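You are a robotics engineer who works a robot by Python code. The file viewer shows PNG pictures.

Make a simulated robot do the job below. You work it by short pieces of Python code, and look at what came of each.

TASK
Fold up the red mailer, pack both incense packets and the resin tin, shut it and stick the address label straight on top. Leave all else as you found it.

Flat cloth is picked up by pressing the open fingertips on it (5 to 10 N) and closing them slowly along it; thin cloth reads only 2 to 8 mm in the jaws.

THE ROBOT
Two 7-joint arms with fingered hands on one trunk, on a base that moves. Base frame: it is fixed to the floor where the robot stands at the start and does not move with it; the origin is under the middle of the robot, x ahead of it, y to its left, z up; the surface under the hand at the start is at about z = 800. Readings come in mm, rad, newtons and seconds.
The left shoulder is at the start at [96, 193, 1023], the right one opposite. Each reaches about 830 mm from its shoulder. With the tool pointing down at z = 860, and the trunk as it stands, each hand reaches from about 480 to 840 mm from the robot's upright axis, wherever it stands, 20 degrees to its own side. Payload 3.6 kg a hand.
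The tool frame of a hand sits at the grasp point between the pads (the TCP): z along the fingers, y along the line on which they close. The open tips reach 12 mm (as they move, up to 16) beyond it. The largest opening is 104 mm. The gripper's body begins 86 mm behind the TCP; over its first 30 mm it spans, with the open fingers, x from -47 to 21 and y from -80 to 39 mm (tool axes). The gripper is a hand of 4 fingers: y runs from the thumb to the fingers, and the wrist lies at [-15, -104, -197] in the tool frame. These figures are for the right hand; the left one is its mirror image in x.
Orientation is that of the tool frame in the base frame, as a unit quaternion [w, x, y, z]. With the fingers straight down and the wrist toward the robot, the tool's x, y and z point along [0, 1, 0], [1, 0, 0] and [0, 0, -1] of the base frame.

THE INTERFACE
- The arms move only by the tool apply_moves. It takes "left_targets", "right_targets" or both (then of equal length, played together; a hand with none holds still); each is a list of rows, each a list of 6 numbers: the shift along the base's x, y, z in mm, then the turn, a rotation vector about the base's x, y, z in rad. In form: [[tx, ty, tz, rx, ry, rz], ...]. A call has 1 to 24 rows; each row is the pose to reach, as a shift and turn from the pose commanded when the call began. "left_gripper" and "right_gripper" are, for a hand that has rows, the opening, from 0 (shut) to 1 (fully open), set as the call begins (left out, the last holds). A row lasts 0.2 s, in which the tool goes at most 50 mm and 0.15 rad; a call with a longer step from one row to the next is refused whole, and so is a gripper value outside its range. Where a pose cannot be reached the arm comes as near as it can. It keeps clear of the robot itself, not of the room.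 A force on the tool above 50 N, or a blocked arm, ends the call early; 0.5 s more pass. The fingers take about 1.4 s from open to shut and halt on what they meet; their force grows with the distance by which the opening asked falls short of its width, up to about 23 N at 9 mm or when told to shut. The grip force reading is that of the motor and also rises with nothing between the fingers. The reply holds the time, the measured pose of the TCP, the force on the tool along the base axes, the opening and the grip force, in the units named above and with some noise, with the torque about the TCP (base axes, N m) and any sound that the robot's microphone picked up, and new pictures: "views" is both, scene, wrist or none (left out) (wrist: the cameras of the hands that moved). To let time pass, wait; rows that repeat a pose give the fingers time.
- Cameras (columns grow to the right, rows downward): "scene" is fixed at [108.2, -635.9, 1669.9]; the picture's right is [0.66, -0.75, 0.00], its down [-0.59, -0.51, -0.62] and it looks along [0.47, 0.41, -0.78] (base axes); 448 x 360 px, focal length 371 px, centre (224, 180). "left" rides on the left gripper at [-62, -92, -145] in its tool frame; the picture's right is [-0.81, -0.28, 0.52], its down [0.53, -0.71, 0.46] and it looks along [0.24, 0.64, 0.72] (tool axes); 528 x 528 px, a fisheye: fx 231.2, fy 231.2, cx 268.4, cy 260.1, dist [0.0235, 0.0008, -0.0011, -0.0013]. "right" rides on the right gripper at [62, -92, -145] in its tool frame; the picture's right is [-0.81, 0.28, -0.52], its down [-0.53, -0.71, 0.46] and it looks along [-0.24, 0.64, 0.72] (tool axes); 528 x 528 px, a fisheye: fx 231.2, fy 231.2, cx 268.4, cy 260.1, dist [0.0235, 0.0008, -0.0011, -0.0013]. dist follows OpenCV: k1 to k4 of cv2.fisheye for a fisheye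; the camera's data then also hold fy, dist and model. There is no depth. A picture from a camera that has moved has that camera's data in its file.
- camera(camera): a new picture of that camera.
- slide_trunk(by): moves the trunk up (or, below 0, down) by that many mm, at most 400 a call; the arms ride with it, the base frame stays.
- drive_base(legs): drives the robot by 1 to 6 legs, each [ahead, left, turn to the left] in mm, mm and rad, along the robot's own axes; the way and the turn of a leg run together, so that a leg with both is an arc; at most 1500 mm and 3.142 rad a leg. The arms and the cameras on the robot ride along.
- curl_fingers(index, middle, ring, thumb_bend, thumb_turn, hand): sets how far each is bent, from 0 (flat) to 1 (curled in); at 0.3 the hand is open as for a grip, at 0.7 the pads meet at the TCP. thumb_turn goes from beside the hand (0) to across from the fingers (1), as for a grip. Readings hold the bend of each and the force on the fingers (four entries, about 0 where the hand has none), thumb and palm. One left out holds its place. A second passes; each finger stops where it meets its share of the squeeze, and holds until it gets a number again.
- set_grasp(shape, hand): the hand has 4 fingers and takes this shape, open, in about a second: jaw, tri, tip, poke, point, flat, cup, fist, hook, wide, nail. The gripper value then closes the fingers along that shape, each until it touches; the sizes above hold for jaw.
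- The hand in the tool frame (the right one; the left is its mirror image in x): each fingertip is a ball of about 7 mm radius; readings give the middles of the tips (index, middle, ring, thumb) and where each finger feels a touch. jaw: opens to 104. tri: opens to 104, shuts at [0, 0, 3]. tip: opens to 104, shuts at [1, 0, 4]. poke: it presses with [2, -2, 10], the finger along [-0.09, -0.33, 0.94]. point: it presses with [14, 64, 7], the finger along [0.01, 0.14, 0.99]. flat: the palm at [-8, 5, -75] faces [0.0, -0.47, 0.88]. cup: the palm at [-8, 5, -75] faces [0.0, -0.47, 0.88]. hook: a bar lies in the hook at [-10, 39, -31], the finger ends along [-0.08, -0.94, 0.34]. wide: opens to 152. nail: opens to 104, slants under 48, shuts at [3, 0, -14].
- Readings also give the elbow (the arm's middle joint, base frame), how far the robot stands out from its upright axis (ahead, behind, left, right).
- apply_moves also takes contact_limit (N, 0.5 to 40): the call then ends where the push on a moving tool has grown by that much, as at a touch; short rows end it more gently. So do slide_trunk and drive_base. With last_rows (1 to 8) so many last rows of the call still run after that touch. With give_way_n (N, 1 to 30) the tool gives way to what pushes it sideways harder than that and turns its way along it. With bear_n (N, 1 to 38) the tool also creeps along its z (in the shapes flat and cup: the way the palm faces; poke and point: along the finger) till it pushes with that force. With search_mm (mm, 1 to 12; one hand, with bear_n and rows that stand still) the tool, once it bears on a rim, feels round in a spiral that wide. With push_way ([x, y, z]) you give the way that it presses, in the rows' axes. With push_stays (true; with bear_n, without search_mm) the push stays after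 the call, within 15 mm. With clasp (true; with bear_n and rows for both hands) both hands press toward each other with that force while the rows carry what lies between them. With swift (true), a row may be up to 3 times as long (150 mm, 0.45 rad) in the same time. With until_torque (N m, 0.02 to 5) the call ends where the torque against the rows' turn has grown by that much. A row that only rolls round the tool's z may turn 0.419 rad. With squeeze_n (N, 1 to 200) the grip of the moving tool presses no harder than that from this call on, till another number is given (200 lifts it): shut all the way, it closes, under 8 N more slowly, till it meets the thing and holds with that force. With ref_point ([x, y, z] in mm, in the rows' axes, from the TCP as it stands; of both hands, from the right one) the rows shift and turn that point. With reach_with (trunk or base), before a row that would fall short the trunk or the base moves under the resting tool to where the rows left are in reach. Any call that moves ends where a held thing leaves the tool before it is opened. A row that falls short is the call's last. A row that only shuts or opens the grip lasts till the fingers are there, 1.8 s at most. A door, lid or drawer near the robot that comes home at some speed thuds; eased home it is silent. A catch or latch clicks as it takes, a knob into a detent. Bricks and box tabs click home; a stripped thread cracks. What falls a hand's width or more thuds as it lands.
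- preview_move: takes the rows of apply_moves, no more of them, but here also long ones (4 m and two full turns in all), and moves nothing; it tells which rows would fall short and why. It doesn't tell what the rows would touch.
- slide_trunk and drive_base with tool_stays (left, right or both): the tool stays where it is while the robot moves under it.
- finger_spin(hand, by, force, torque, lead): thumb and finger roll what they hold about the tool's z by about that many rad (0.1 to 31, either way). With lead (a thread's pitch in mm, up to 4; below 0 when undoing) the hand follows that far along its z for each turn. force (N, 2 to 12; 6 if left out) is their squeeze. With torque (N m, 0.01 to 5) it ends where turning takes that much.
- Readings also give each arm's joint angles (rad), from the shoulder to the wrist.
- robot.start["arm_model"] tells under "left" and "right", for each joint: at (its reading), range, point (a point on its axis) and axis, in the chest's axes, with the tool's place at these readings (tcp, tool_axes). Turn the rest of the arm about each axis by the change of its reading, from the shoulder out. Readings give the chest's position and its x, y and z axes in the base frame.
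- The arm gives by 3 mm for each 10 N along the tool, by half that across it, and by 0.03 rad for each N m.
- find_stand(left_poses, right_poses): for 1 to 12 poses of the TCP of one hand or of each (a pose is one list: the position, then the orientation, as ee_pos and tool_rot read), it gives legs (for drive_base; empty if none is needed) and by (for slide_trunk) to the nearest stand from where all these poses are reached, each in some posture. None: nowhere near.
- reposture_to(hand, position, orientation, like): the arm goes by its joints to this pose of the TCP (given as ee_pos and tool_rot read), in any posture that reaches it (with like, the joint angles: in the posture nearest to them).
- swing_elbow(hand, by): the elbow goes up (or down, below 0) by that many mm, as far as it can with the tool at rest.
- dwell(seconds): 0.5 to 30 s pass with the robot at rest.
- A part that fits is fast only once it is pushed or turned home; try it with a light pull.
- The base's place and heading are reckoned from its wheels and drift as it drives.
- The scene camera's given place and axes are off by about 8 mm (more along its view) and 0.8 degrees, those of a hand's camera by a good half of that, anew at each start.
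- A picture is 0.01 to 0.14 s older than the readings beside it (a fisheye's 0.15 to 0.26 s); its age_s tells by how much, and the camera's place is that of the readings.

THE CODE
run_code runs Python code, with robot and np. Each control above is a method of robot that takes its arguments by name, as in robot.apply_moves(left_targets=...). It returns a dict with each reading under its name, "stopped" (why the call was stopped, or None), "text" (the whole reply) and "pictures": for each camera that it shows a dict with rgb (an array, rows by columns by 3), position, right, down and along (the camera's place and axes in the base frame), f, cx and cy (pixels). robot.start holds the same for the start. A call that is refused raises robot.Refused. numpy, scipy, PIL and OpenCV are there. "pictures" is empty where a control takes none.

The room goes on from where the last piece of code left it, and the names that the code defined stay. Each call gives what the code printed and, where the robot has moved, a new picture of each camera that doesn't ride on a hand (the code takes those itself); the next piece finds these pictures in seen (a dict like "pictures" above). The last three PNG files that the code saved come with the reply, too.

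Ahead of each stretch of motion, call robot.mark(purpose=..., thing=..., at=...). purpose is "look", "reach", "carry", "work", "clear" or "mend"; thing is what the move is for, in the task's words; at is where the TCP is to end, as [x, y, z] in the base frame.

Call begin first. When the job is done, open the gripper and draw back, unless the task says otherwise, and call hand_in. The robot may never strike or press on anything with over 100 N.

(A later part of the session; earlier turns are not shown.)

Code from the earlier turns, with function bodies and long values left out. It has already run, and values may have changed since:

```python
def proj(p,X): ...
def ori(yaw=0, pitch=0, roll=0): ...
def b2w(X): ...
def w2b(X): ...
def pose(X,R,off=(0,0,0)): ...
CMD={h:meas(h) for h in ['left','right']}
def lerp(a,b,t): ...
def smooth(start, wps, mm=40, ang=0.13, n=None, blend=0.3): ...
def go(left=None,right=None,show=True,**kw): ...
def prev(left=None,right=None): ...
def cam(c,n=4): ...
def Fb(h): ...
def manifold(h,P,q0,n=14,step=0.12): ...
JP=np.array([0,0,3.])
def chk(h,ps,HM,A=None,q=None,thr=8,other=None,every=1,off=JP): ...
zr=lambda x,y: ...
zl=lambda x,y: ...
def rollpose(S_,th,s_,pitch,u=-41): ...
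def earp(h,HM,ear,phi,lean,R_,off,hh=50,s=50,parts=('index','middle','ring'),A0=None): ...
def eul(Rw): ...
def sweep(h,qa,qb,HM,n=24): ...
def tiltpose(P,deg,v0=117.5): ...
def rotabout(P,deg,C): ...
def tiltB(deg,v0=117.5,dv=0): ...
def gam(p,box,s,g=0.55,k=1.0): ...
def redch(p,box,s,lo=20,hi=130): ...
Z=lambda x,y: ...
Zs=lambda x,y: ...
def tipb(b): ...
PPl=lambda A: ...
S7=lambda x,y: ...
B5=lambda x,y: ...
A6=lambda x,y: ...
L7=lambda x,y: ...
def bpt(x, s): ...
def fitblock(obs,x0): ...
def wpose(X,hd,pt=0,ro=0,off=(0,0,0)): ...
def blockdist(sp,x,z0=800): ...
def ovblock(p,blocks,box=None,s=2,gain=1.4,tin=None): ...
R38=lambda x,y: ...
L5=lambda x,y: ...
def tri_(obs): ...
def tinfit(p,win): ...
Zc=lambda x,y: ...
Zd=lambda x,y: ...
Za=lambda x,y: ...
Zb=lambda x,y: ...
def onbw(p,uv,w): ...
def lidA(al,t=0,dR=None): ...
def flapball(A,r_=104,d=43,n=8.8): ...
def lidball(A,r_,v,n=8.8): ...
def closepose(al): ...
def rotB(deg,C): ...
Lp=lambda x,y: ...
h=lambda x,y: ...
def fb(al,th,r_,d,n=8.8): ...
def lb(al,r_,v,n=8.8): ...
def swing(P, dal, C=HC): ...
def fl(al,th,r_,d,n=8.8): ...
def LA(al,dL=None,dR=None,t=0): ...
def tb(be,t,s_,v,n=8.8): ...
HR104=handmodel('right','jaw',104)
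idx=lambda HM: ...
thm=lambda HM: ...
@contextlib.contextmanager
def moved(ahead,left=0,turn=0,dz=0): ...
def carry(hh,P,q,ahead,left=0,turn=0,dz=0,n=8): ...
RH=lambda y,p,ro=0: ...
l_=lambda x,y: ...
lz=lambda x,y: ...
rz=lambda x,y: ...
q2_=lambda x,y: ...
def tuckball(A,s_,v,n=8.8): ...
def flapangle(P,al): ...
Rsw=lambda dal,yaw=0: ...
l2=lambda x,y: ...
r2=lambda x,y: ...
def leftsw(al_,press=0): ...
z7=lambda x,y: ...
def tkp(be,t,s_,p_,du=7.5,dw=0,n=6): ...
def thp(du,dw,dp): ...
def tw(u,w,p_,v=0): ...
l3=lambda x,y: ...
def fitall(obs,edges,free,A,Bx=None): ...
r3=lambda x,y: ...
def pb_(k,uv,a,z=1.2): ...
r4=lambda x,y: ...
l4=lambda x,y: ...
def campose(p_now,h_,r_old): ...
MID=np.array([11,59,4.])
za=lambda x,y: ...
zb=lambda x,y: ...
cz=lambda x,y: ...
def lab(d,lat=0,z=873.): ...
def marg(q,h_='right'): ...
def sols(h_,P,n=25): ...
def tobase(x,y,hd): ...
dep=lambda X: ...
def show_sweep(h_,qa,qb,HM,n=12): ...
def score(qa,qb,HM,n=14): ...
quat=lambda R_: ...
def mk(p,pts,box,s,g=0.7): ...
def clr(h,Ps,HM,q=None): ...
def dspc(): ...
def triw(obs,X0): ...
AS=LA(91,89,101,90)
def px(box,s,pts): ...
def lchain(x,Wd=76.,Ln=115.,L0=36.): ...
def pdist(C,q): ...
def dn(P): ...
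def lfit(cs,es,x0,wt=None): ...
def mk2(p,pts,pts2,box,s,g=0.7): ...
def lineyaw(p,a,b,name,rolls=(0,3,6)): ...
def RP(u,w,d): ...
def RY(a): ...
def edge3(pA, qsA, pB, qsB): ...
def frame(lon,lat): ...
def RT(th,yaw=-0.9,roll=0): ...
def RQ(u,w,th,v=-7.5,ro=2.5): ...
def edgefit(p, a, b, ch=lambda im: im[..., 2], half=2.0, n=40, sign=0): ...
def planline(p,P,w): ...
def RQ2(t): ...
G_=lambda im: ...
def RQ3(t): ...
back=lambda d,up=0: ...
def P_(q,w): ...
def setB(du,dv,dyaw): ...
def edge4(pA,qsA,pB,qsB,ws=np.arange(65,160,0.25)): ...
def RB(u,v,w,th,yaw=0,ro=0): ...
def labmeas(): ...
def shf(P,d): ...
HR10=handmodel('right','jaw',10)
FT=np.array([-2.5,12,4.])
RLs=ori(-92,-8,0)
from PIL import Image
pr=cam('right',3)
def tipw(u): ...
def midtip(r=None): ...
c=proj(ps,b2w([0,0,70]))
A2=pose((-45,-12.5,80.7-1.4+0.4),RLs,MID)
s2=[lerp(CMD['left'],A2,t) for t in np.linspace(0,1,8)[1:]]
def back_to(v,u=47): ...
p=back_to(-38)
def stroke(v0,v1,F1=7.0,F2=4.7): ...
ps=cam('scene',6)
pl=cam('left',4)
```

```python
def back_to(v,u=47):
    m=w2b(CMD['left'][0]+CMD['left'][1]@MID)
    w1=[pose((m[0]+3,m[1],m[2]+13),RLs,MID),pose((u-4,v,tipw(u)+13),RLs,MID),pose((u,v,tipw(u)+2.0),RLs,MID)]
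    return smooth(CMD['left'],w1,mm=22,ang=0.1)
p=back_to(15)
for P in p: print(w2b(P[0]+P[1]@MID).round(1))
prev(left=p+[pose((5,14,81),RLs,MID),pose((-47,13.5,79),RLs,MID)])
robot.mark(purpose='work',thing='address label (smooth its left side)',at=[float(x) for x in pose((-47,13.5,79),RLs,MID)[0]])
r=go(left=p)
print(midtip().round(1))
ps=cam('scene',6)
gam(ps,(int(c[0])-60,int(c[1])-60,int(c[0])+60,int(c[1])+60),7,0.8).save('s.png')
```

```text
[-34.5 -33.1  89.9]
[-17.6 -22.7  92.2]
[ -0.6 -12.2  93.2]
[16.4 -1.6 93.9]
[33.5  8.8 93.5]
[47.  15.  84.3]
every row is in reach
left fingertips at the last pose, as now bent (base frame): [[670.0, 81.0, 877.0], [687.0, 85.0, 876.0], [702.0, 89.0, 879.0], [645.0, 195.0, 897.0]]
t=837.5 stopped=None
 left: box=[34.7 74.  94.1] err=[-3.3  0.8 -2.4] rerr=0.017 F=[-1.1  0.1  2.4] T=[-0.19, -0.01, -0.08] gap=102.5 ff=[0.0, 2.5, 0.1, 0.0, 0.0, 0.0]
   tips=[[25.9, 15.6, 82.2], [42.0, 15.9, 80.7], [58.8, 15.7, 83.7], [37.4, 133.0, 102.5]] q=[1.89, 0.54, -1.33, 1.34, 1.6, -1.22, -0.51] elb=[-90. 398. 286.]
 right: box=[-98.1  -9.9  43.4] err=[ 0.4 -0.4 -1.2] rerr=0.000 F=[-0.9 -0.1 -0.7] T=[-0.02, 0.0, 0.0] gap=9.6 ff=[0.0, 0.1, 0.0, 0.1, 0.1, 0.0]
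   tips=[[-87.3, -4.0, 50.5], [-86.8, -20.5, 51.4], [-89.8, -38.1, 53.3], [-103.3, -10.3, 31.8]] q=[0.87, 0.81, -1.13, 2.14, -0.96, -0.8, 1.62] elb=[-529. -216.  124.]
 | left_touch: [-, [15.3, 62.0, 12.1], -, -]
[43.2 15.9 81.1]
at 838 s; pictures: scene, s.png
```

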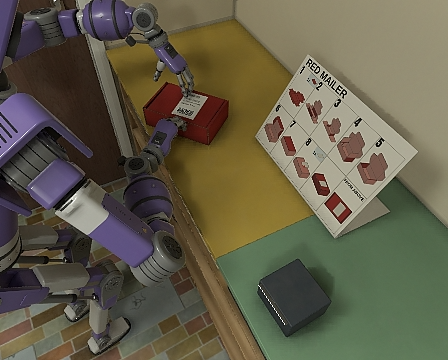

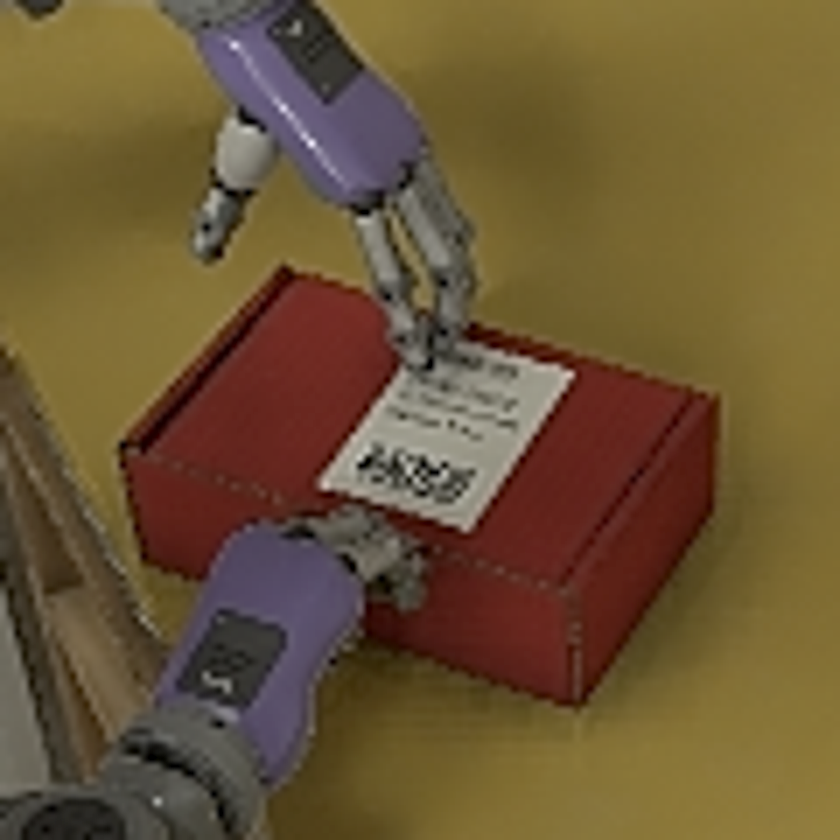

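```python
r=stroke(15,13.5)
ps=cam('scene',6); pl=cam('left',4)
gam(ps,(int(c[0])-60,int(c[1])-60,int(c[0])+60,int(c[1])+60),7,0.8).save('s.png')
gam(pl,(140,120,480,440),3,0.7).save('l.png')
```

```text
t=839.5 stopped=None
 left: box=[-4.1 74.2 92.7] err=[0. 0. 0.] rerr=0.000 F=[ 1.8 -0.8  5.8] T=[-0.37, -0.24, 0.12] gap=102.5 ff=[0.0, 6.6, 0.0, 0.0, 0.0, 0.1]
   tips=[[-12.3, 15.5, 81.5], [4.8, 16.0, 80.4], [20.6, 15.9, 83.4], [-1.9, 133.3, 100.3]] q=[1.86, 0.61, -1.33, 1.55, 1.54, -1.18, -0.35] elb=[-96. 417. 284.]
 right: box=[-98.1  -9.8  43.3] err=[ 0.3 -0.3 -1.3] rerr=0.000 F=[-0.1  0.1  0.1] T=[-0.02, 0.01, 0.01] gap=9.6 ff=[0.0, 0.0, 0.0, 0.0, 0.1, 0.1]
   tips=[[-87.4, -3.9, 50.4], [-86.9, -20.4, 51.3], [-89.8, -38.0, 53.2], [-103.4, -10.2, 31.7]] q=[0.87, 0.81, -1.13, 2.14, -0.96, -0.8, 1.62] elb=[-529. -216.  124.]
 | left_touch: [-, [15.4, 61.9, 11.5], -, -]
[ 5.  16.  80.6]
t=841.4 stopped=None
 left: box=[-57.1  70.9  90.6] err=[0. 0. 0.] rerr=0.000 F=[ 1.1 -0.6  3.8] T=[-0.24, -0.14, 0.05] gap=102.5 ff=[0.0, 3.6, 0.0, 0.0, 0.0, 0.1]
   tips=[[-66.0, 12.3, 79.3], [-50.8, 12.8, 78.0], [-33.0, 12.5, 80.7], [-54.4, 129.9, 98.4]] q=[1.84, 0.64, -1.34, 1.76, 1.47, -1.18, -0.17] elb=[-99. 429. 277.]
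 right: box=[-97.9  -9.9  43.3] err=[ 0.5 -0.4 -1.3] rerr=0.000 F=[ 0.2 -1.2 -0.1] T=[0.04, -0.01, 0.01] gap=9.6 ff=[0.0, 0.0, 0.0, 0.0, 0.1, 0.0]
   tips=[[-87.2, -4.0, 50.4], [-86.7, -20.5, 51.3], [-89.6, -38.1, 53.2], [-103.2, -10.3, 31.7]] q=[0.87, 0.81, -1.13, 2.14, -0.96, -0.8, 1.62] elb=[-529. -216.  124.]
 | left_touch: [-, [14.8, 61.5, 11.1], -, -]
[-48.6  12.7  78.1]
at 841 s; pictures: scene, s.png, l.png
```

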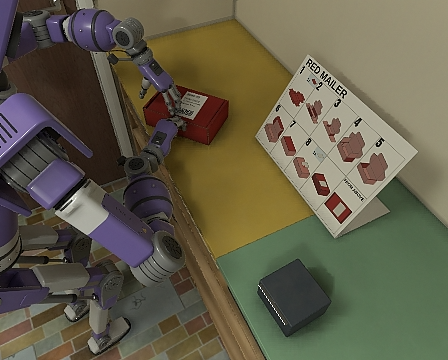

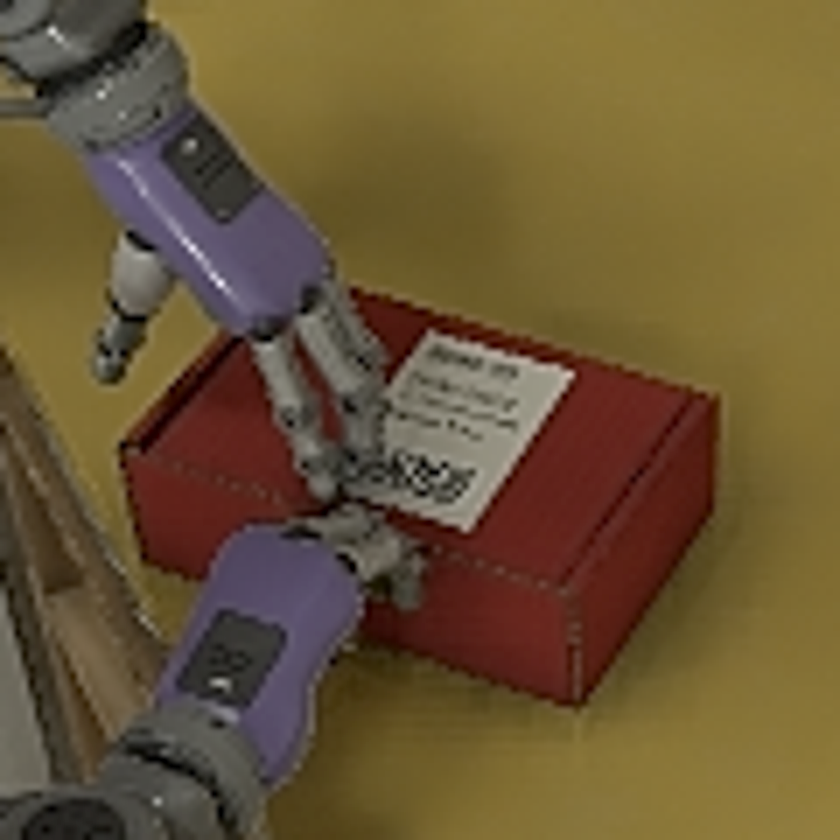

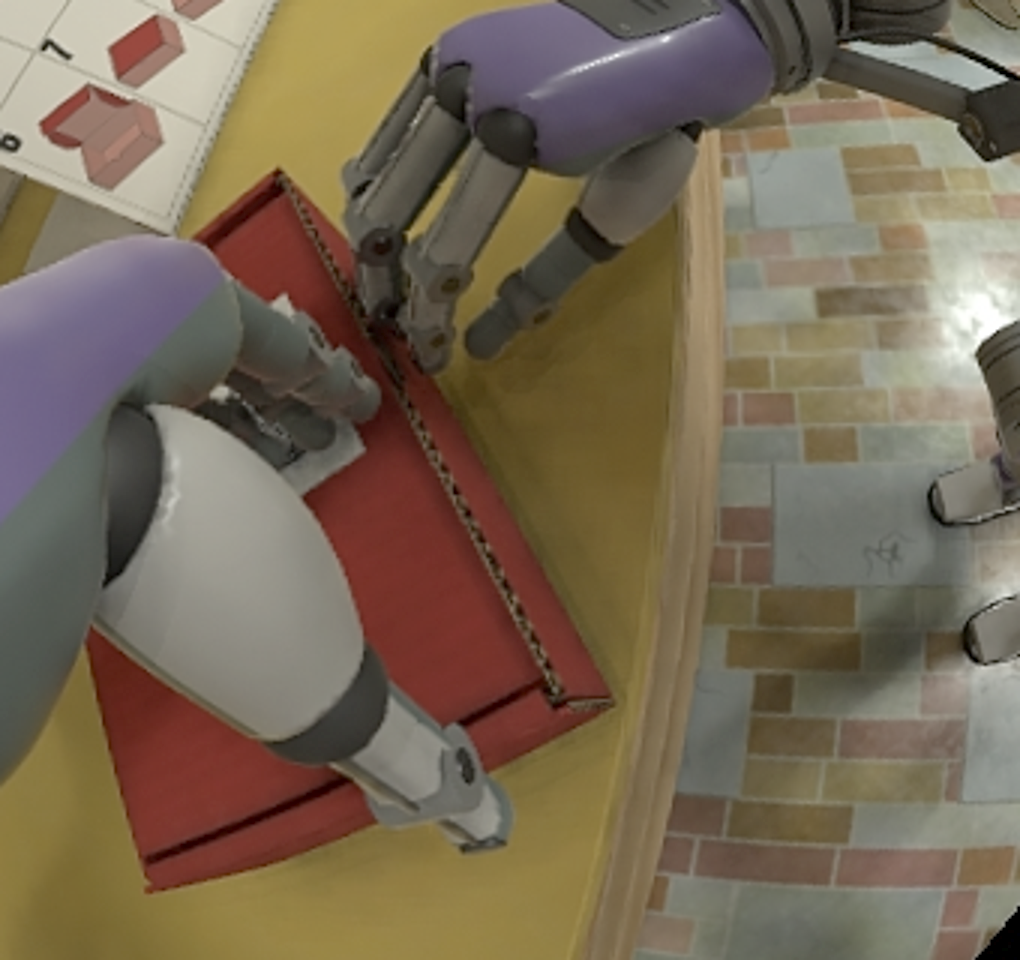

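```python
def campose(h,P):
    s=-1 if h=='left' else 1
    pos=np.array([62*s,-92,-145.]); right=np.array([-0.81,0.28*s,-0.52*s]); down=np.array([-0.53*s,-0.71,0.46]); al=np.array([-0.24*s,0.64,0.72])
    d=dict(pl if h=='left' else pr); d.update(position=P[0]+P[1]@pos,right=P[1]@right,down=P[1]@down,along=P[1]@al); return d
cor=[(-60,-50,70),(-60,26,70),(57,27,74),(57,-49,74),(-75,-120,74),(-75,120,74),(73,120,75),(73,-120,75)]
for X in [(-49,12.7,78),(20,40,125),(40,30,130),(50,50,140),(30,90,150)]:
    P=pose(X,RLs,MID); cp_=campose('left',P)
    print(X,w2b(cp_['position']).round(0),[tuple(np.round(proj(cp_,b2w(k))).astype(int).tolist()) for k in cor])
im=gam(pl,(0,0,528,528),2,0.7); im.save('l.png')
```

```text
(-49, 12.7, 78) [-117.  144.  247.] [(238, 216), (262, 267), (178, 324), (168, 271), (230, 175), (321, 351), (189, 409), (156, 240)]
(20, 40, 125) [-48. 171. 294.] [(293, 190), (322, 229), (240, 284), (224, 240), (279, 158), (383, 287), (257, 361), (205, 215)]
(40, 30, 130) [-28. 161. 299.] [(310, 188), (342, 227), (258, 283), (239, 238), (294, 156), (405, 285), (278, 362), (217, 213)]
(50, 50, 140) [-18. 181. 309.] [(311, 181), (342, 215), (263, 268), (244, 228), (296, 151), (401, 266), (282, 342), (223, 205)]
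(30, 90, 150) [-38. 221. 319.] [(290, 178), (315, 208), (245, 257), (230, 221), (278, 151), (365, 252), (259, 320), (212, 202)]
at 841 s; pictures: l.png
```

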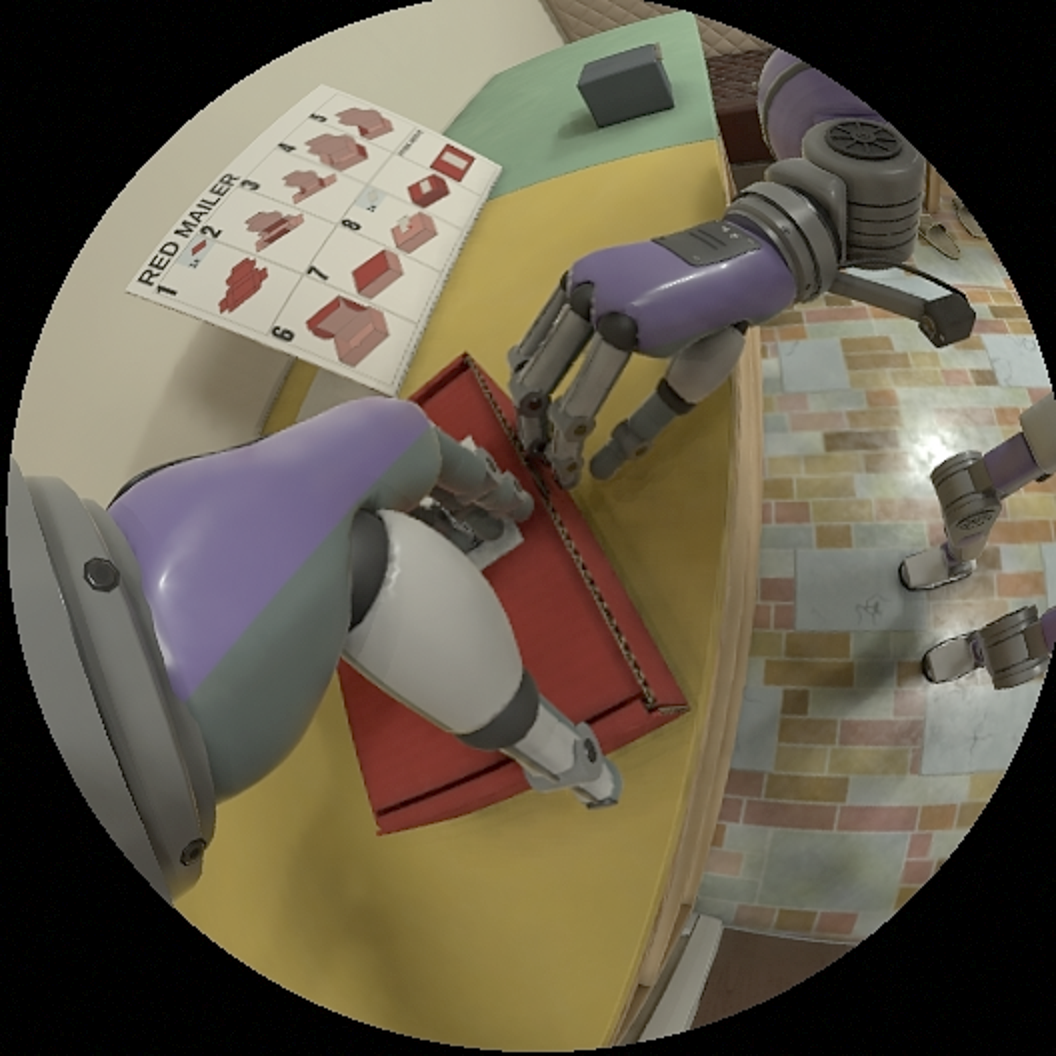

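```python
for X,o in [((-130,-60,130),(0,30,0)),((-120,-90,150),(0,20,0)),((-120,-110,170),(0,15,0)),((-110,-120,180),(0,10,0)),((-130,-100,200),(0,15,0))]:
    P=pose(X,ori(*o),JP); cp_=campose('right',P)
    print(X,o,w2b(cp_['position']).round(0),[tuple(np.round(proj(cp_,b2w(k))).astype(int).tolist()) for k in cor])
    q=clr('right',[P],HR104)
```

```text
(-130, -60, 130) (0, 30, 0) [-284.    2.  212.] [(229, 302), (172, 268), (199, 234), (239, 260), (280, 335), (100, 224), (156, 201), (275, 278)]
0 [631. -11. 933.] e 0 [ 1.3  1.1 -1.1  2.5  0.2 -1.   1.2] {}
(-120, -90, 150) (0, 20, 0) [-257.  -28.  258.] [(203, 293), (148, 258), (187, 218), (228, 244), (254, 329), (81, 218), (146, 184), (266, 262)]
0 [650. -36. 953.] e 0 [ 1.5  1.1 -1.1  2.4  0.6 -1.1  1. ] {}
(-120, -110, 170) (0, 15, 0) [-247.  -48.  289.] [(187, 287), (135, 254), (177, 211), (217, 237), (234, 323), (73, 218), (139, 178), (256, 255)]
0 [656. -55. 973.] e 0 [ 1.7  1.1 -1.1  2.3  0.8 -1.1  0.9] {}
(-110, -120, 180) (0, 10, 0) [-226.  -58.  310.] [(178, 286), (128, 252), (173, 206), (213, 232), (224, 322), (67, 218), (135, 173), (253, 250)]
0 [669. -62. 983.] e 0 [ 1.8  1.1 -1.1  2.2  1.  -1.2  0.8] {}
(-130, -100, 200) (0, 15, 0) [-257.  -38.  319.] [(188, 298), (141, 268), (179, 225), (216, 249), (231, 331), (82, 235), (141, 193), (252, 265)]
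0 [ 643.  -49. 1003.] e 0 [ 1.7  1.1 -1.   2.3  0.9 -1.2  0.9] {}
at 841 s; pictures: none, as the robot has not moved
```

```python
m=w2b(CMD['left'][0]+CMD['left'][1]@MID)
L1=pose((m[0],m[1]+2,m[2]+22),RLs,MID); L2=pose((-52,45,135),RLs,MID); L3=pose((-60,150,200),ori(-80,-4,0),MID)
f0=w2b(CMD['right'][0]+CMD['right'][1]@FT)
R1=pose((f0[0]-22,f0[1],f0[2]+6),ori(0,52,0),FT); R2=pose((-132,-35,100),ori(0,42,0),FT); R3=pose((-135,-110,175),ori(0,15,0),JP)
pl1=smooth(CMD['left'],[L1,L2],mm=25,n=5); pr1=smooth(CMD['right'],[R1,R2],mm=25,ang=0.1,n=5)
pl2=smooth(L2,[L3],mm=30,n=7); pr2=smooth(R2,[R3],mm=30,ang=0.1,n=7)
print(len(pl1),len(pr1),len(pl2),len(pr2))
clr('right',pr1,HR10); clr('right',pr2,HR104)
chk('right',pr1[-1:]+pr2,HR104,A=AS,thr=30)
prev(left=pl1+pl2,right=pr1+pr2)
```

```text
5 5 7 7
0 [633.  43. 849.] e 0 [ 0.8  0.8 -1.1  2.2 -1.  -0.8  1.6] {'thumb/ctr': 29}
1 [624.  36. 859.] e 0 [ 0.8  0.9 -1.1  2.3 -0.9 -0.8  1.6] {}
2 [619.  28. 871.] e 0 [ 0.9  0.9 -1.1  2.3 -0.8 -0.9  1.5] {}
3 [615.  20. 883.] e 0 [ 0.9  1.  -1.1  2.4 -0.6 -0.9  1.4] {}
4 [611.  12. 895.] e 0 [ 1.   1.  -1.1  2.5 -0.5 -0.9  1.4] {}
0 [615.   2. 907.] e 0 [ 1.1  1.1 -1.1  2.5 -0.3 -0.9  1.3] {}
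1 [620.  -9. 919.] e 0 [ 1.2  1.1 -1.1  2.5 -0.1 -1.   1.3] {}
2 [624. -19. 930.] e 0 [ 1.3  1.1 -1.1  2.5  0.1 -1.   1.2] {}
3 [628. -29. 942.] e 0 [ 1.4  1.2 -1.1  2.5  0.3 -1.   1.1] {}
4 [633. -39. 954.] e 0 [ 1.5  1.2 -1.1  2.5  0.5 -1.   1. ] {}
5 [637. -49. 966.] e 0 [ 1.5  1.2 -1.   2.4  0.7 -1.1  0.9] {}
6 [642. -60. 978.] e 0 [ 1.6  1.2 -1.   2.4  0.9 -1.1  0.8] {}
  0 [-142.  -32.   93.] e 0 [ 1.   1.  -1.1  2.5 -0.5 -0.9  1.4]   
  1 [-141.  -44.  104.] e 0 [ 1.1  1.1 -1.1  2.5 -0.3 -0.9  1.3]   
  2 [-140.  -55.  116.] e 0 [ 1.2  1.1 -1.1  2.5 -0.1 -1.   1.2]   
  3 [-139.  -66.  128.] e 0 [ 1.3  1.1 -1.1  2.5  0.1 -1.   1.2]   
  4 [-138.  -77.  140.] e 0 [ 1.4  1.2 -1.1  2.5  0.3 -1.   1.1]   
  5 [-137.  -88.  151.] e 0 [ 1.5  1.2 -1.   2.5  0.5 -1.   1. ]   
  6 [-136.  -99.  163.] e 0 [ 1.5  1.2 -1.   2.4  0.7 -1.1  0.9]   
  7 [-135. -110.  175.] e 0 [ 1.6  1.2 -1.   2.4  0.9 -1.1  0.8]   
every row is in reach
left fingertips at the last pose, as now bent (base frame): [[619.0, 204.0, 999.0], [634.0, 212.0, 998.0], [649.0, 219.0, 1000.0], [570.0, 312.0, 1010.0]]
right fingertips at the last pose, as now bent (base frame): [[653.0, -51.0, 976.0], [659.0, -67.0, 977.0], [663.0, -83.0, 981.0], [632.0, -64.0, 971.0]]
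at 841 s; pictures: scene
```

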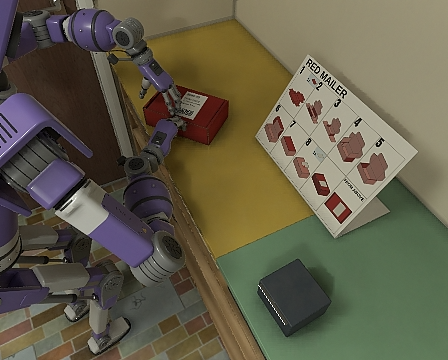

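```python
robot.mark(purpose='clear',thing='red mailer with its label',at=[float(x) for x in L3[0]])
r=go(left=pl1,right=pr1)
plA=cam('left',3)
if not r['stopped']:
    r=go(left=pl2,right=pr2,right_gripper=1.0)
ps=cam('scene',8); pl=cam('left',6); pr=cam('right',6)
gam(ps,(int(c[0])-60,int(c[1])-60,int(c[0])+60,int(c[1])+60),7,0.8).save('s.png')
gam(pl,(130,100,430,400),3,0.7).save('l.png')
gam(pr,(40,140,320,380),4,0.7).save('r.png')
```

```text
t=842.9 stopped=None
 left: box=[-62.4 103.8 145. ] err=[-1.5  0.6 -2.2] rerr=0.017 F=[0.3 0.  0.3] T=[-0.02, -0.01, 0.0] gap=102.0 ff=[0.0, 0.1, 0.0, 0.0, 0.0, 0.0]
   tips=[[-70.7, 45.3, 133.3], [-53.4, 45.6, 131.4], [-37.8, 45.8, 134.6], [-60.3, 162.8, 153.2]] q=[1.91, 0.74, -1.27, 1.86, 1.56, -1.29, -0.14] elb=[-101.  457.  300.]
 right: box=[-142.2  -35.2   95. ] err=[ 1.4 -2.7  0.1] rerr=0.004 F=[-0.4 -0.4  0.3] T=[-0.01, 0.01, -0.03] gap=9.6 ff=[0.1, 0.0, 0.0, 0.0, 0.1, 0.0]
   tips=[[-130.4, -29.3, 100.1], [-129.8, -45.8, 100.8], [-132.4, -63.4, 103.3], [-149.4, -35.6, 84.5]] q=[0.97, 1.04, -1.1, 2.46, -0.48, -0.92, 1.37] elb=[-551. -261.  182.]
t=844.8 stopped=None
 left: box=[-81.1 207.7 206.9] err=[-0.1  1.9 -1.2] rerr=0.010 F=[-0.6  0.5 -0.5] T=[0.01, 0.03, -0.01] gap=102.0 ff=[0.0, 0.0, 0.0, 0.0, 0.0, 0.1]
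   tips=[[-77.4, 148.0, 199.5], [-60.4, 151.6, 197.7], [-45.2, 155.2, 200.9], [-90.9, 266.4, 210.7]] q=[1.96, 1.13, -1.15, 2.15, 1.69, -1.28, 0.0] elb=[-154.  564.  330.]
 right: box=[-135.7 -110.6  177.9] err=[ 0.  -0.6  0. ] rerr=0.003 F=[0.3 0.1 0. ] T=[0.01, -0.03, -0.03] gap=96.3 ff=[0.0, 0.1, 0.0, 0.0, 0.1, 0.0]
   tips=[[-78.6, -104.3, 191.9], [-77.2, -121.7, 189.4], [-77.0, -137.4, 193.9], [-192.2, -111.4, 160.2]] q=[1.62, 1.17, -1.01, 2.35, 0.87, -1.12, 0.84] elb=[-511. -298.  283.]
at 856 s; pictures: scene, s.png, l.png, r.png
```

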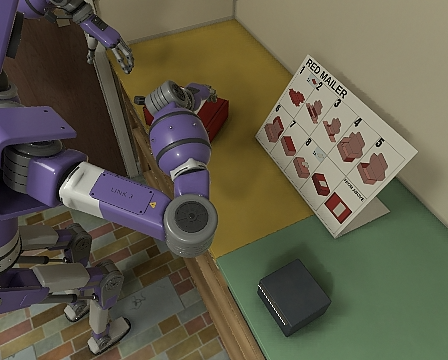

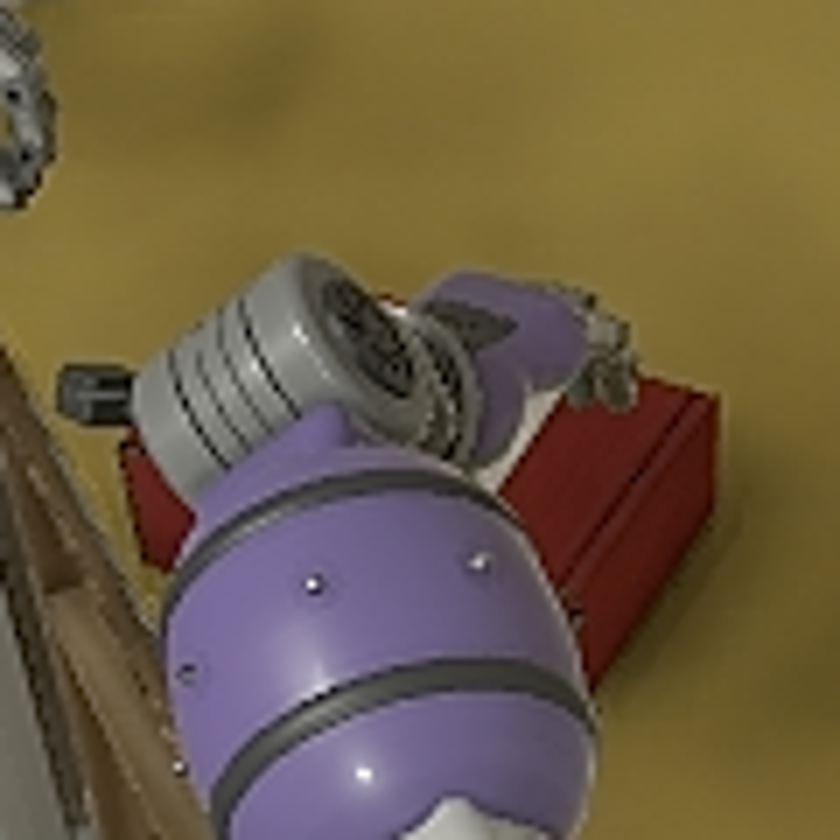

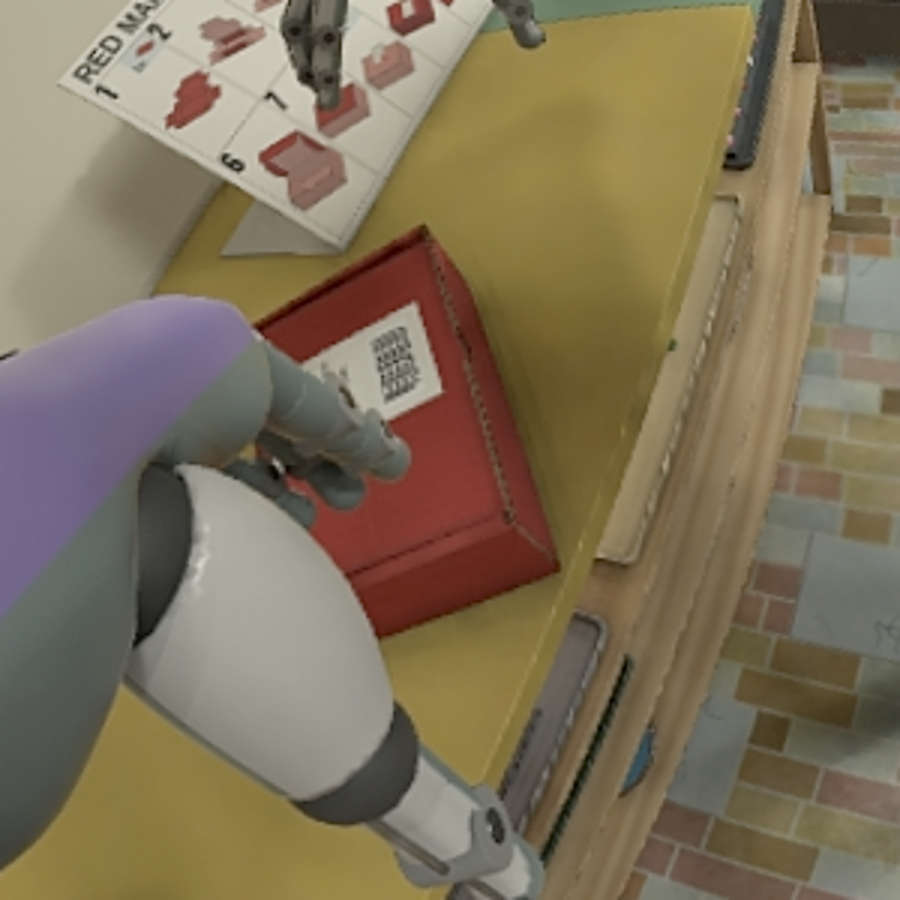

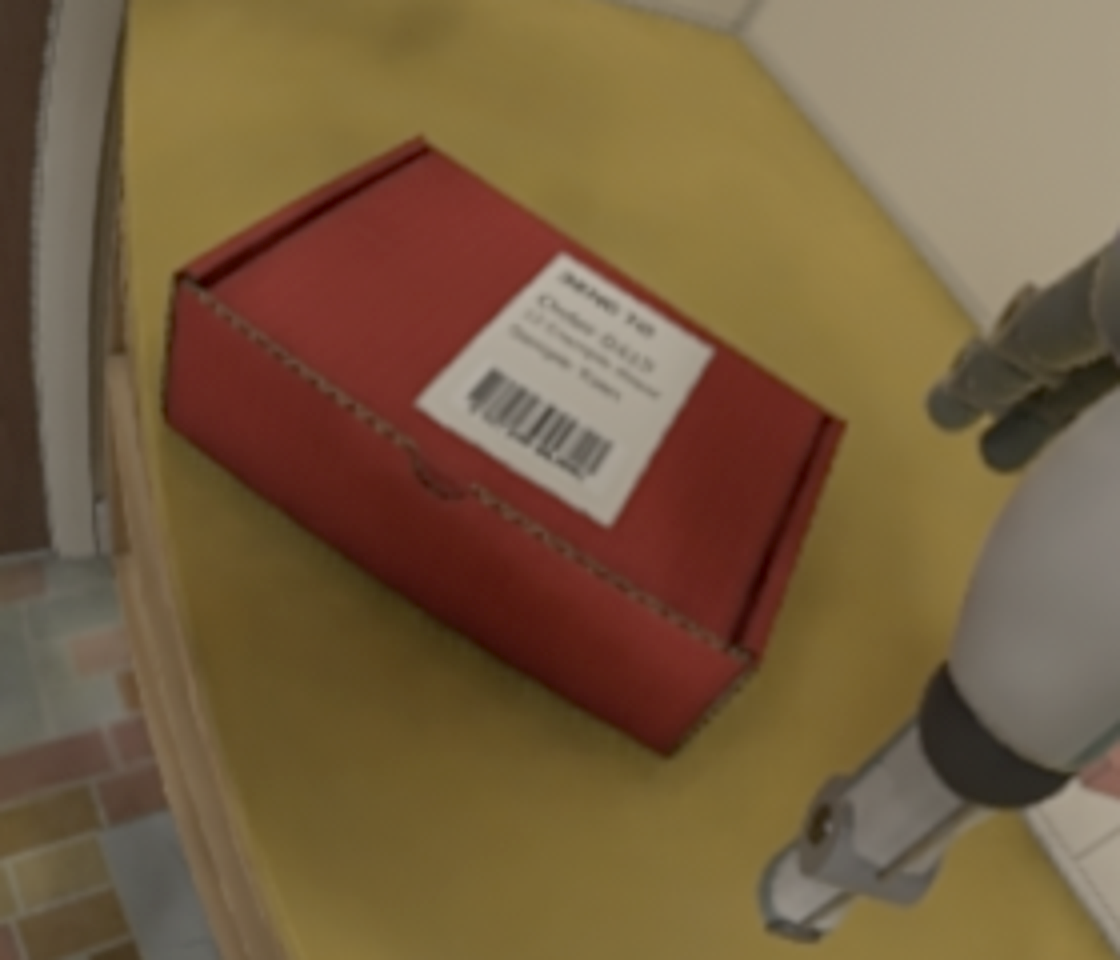

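```python
import cv2
from scipy.ndimage import map_coordinates
pr=cam('right',10)
def rect(p,wf,u0=-100,u1=100,v0=-140,v1=140,s=4):
    us=np.arange(u1,u0,-1/s); vs=np.arange(v1,v0,-1/s)
    U,V=np.meshgrid(us,vs,indexing='ij'); X=b2w(np.c_[U.ravel(),V.ravel(),wf(U).ravel()])
    d=X-np.array(p['position']); x=d@np.array(p['right']); y=d@np.array(p['down']); z=d@np.array(p['along'])
    r_=np.hypot(x,y); th=np.arctan2(r_,z); k=[0.0235,0.0008,-0.0011,-0.0013]
    td=th*(1+k[0]*th**2+k[1]*th**4+k[2]*th**6+k[3]*th**8)
    a=p['cx']+p['f']*td*x/r_; b=p['cy']+p['f']*td*y/r_
    im=np.stack([map_coordinates(np.asarray(p['rgb'],float)[...,i],[b,a],order=3,mode='nearest') for i in range(3)],-1).reshape(U.shape+(3,))
    return np.clip(im,0,255),us,vs
print(proj(pr,b2w([0,0,72])))
im,us,vs=rect(pr,lambda U:71.7+U*0.033)
Image.fromarray((255*(im/255)**0.75).astype(np.uint8)).save('rect.png')
g=im[...,1]; red=im[...,0]-im[...,1]
mask=((im[...,2]>95)&(red<35)).astype(np.uint8)
mask=cv2.morphologyEx(mask,cv2.MORPH_CLOSE,np.ones((25,25),np.uint8))
n,lab,st,ce=cv2.connectedComponentsWithStats(mask); k=lab[400,600]
cnt=max(cv2.findContours((lab==k).astype(np.uint8),cv2.RETR_EXTERNAL,cv2.CHAIN_APPROX_NONE)[0],key=len)[:,0]
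Pp=np.c_[us[cnt[:,1]],vs[cnt[:,0]]]
print('label u',Pp[:,0].min(),Pp[:,0].max(),'v',Pp[:,1].min(),Pp[:,1].max())
uc,vc=(Pp.max(0)+Pp.min(0))/2
for nm,sel,ax in [('left',(Pp[:,1]>vc+25)&(abs(Pp[:,0]-uc)<48),0),('right',(Pp[:,1]<vc-25)&(abs(Pp[:,0]-uc)<48),0),('far',(Pp[:,0]>uc+45)&(abs(Pp[:,1]-vc)<29),1),('near',(Pp[:,0]<uc-45)&(abs(Pp[:,1]-vc)<29),1)]:
    q=Pp[sel]; co=np.polyfit(q[:,ax],q[:,1-ax],1); res=q[:,1-ax]-np.polyval(co,q[:,ax])
    print(nm,'yaw',round(np.degrees(np.arctan(co[0]))*(1 if ax==0 else -1),2),'pos',round(co[1],1),'rms',res.std().round(2))
```

```text
[178.1924 228.4516]
label u -57.25 57.5 v -50.25 27.75
left yaw 2.11 pos 25.8 rms 0.1
right yaw 2.04 pos -48.7 rms 0.14
far yaw 1.01 pos 56.9 rms 0.14
near yaw 2.5 pos -56.3 rms 0.19
at 863 s; pictures: rect.png
```

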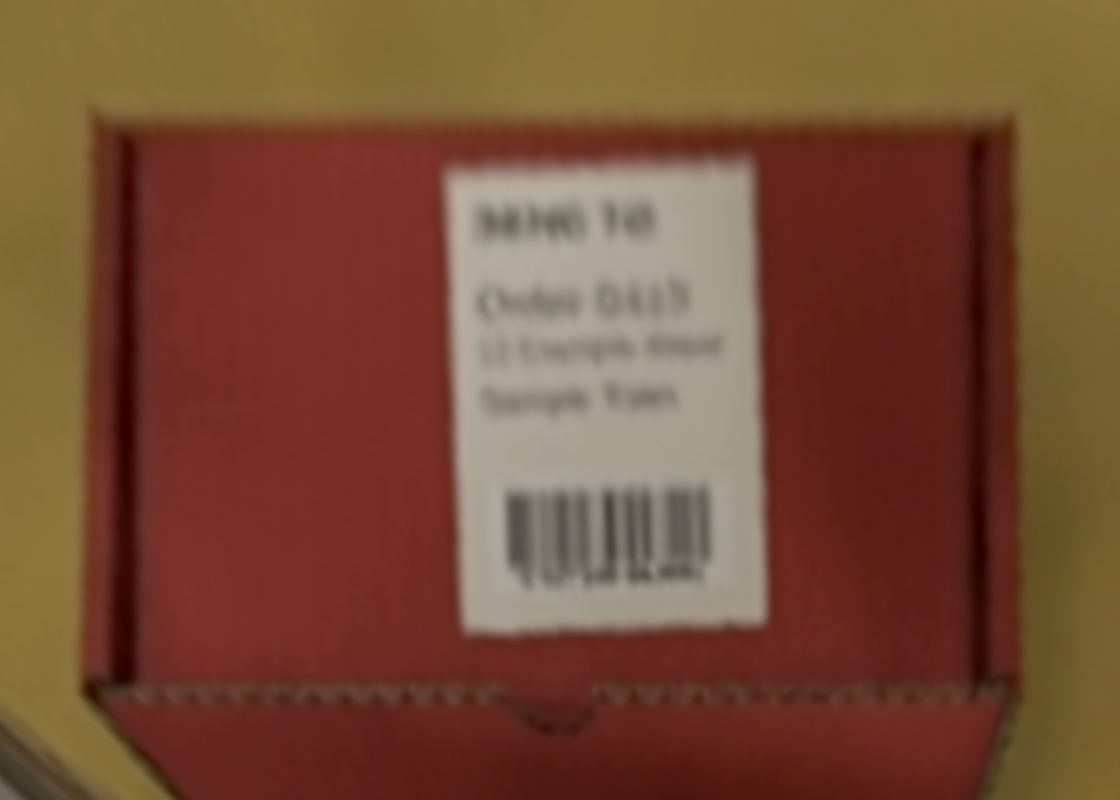

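```python
s0=np.asarray(robot.start['pictures']['scene']['rgb']); s1=np.asarray(cam('scene',4)['rgb']).astype(np.uint8)
Image.fromarray(np.concatenate([s0.astype(np.uint8),s1],1)).resize((1792,720),Image.LANCZOS).save('cmp.png')
gam(cam('left',4),(0,0,528,528),2,0.7).save('l.png')
```

```text
at 870 s; pictures: cmp.png, l.png
```

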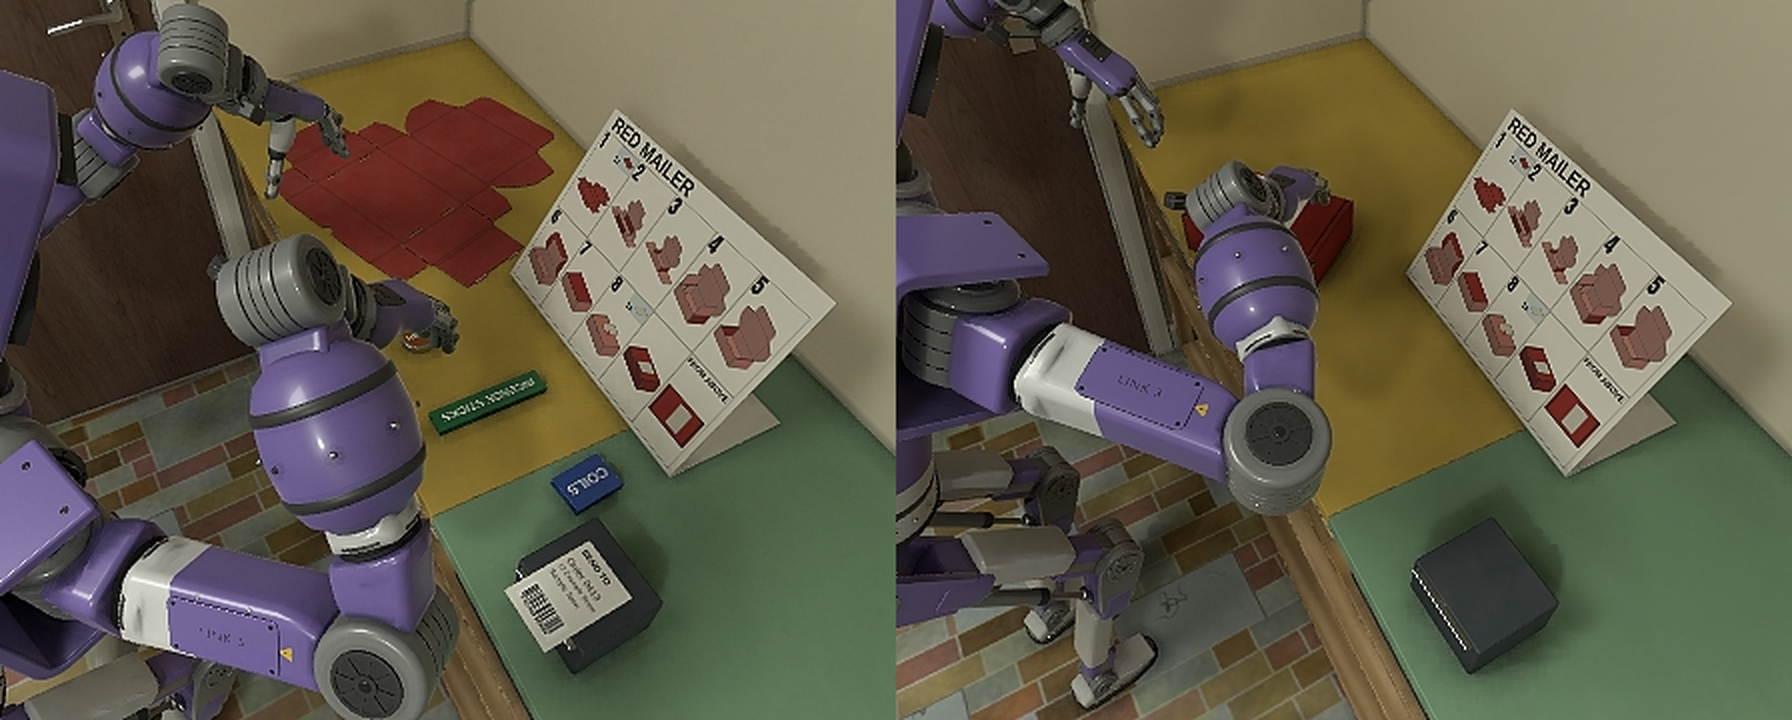

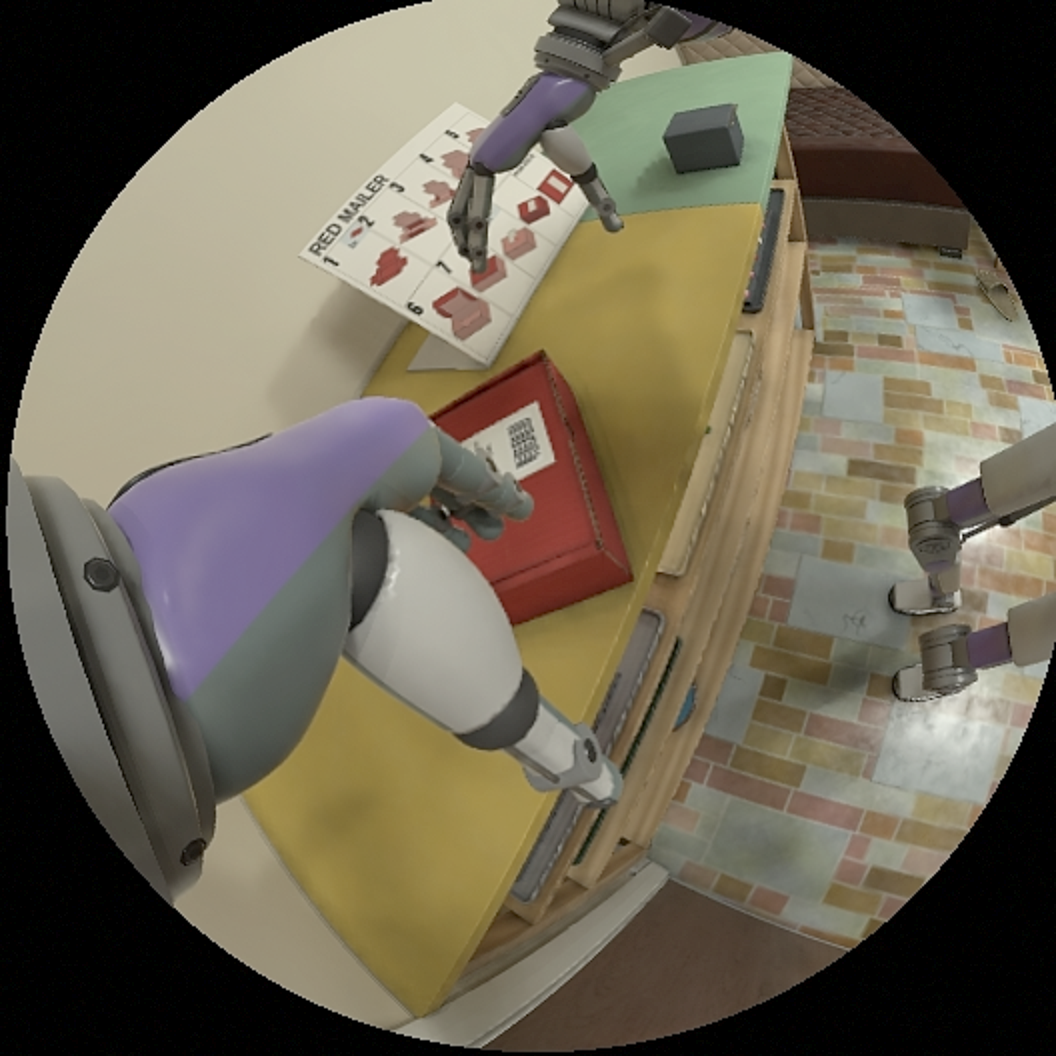

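```python
r1=robot.camera(camera='right'); print(r1['text'][:1800])
pr2_=cam('right',10)
a=np.asarray(pr['rgb'],float); b=np.asarray(pr2_['rgb'],float)
d=np.abs(a-b*a.mean()/b.mean()).mean(-1)
print('max diff over mailer',d[170:335,75:255].max().round(1),'mean',d[170:335,75:255].mean().round(2))
im2,_,_=rect(pr2_,lambda U:71.7+U*0.033)
Image.fromarray((255*(im2/255)**0.75).astype(np.uint8)).save('rect.png')
Image.fromarray(np.clip(d*8,0,255).astype(np.uint8)).resize((1056,1056)).save('d.png')
r2=robot.camera(camera='right'); print(r2['text'][:60])
```

```text
taken
max diff over mailer 2.5 mean 0.46
taken
at 879 s; pictures: rect.png, d.png
```

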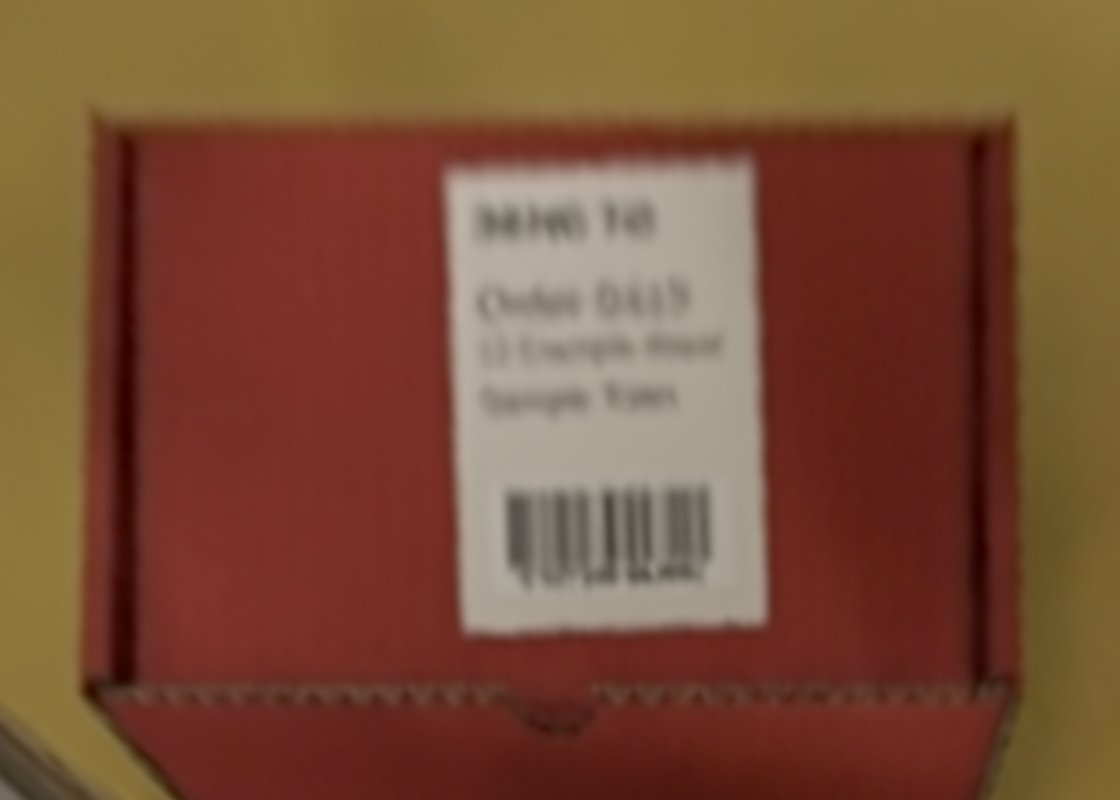

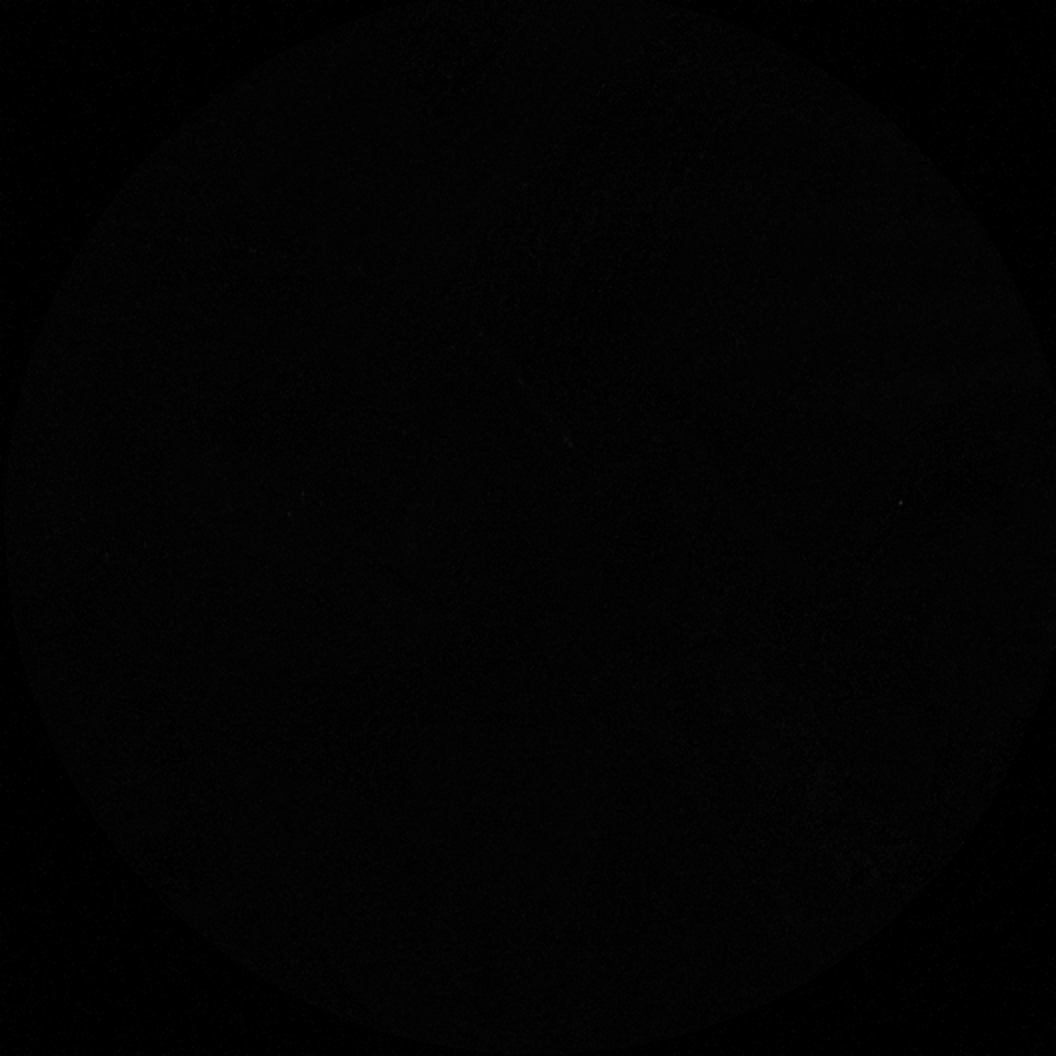

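Request:
hand_in()

```text
Handed in.
```

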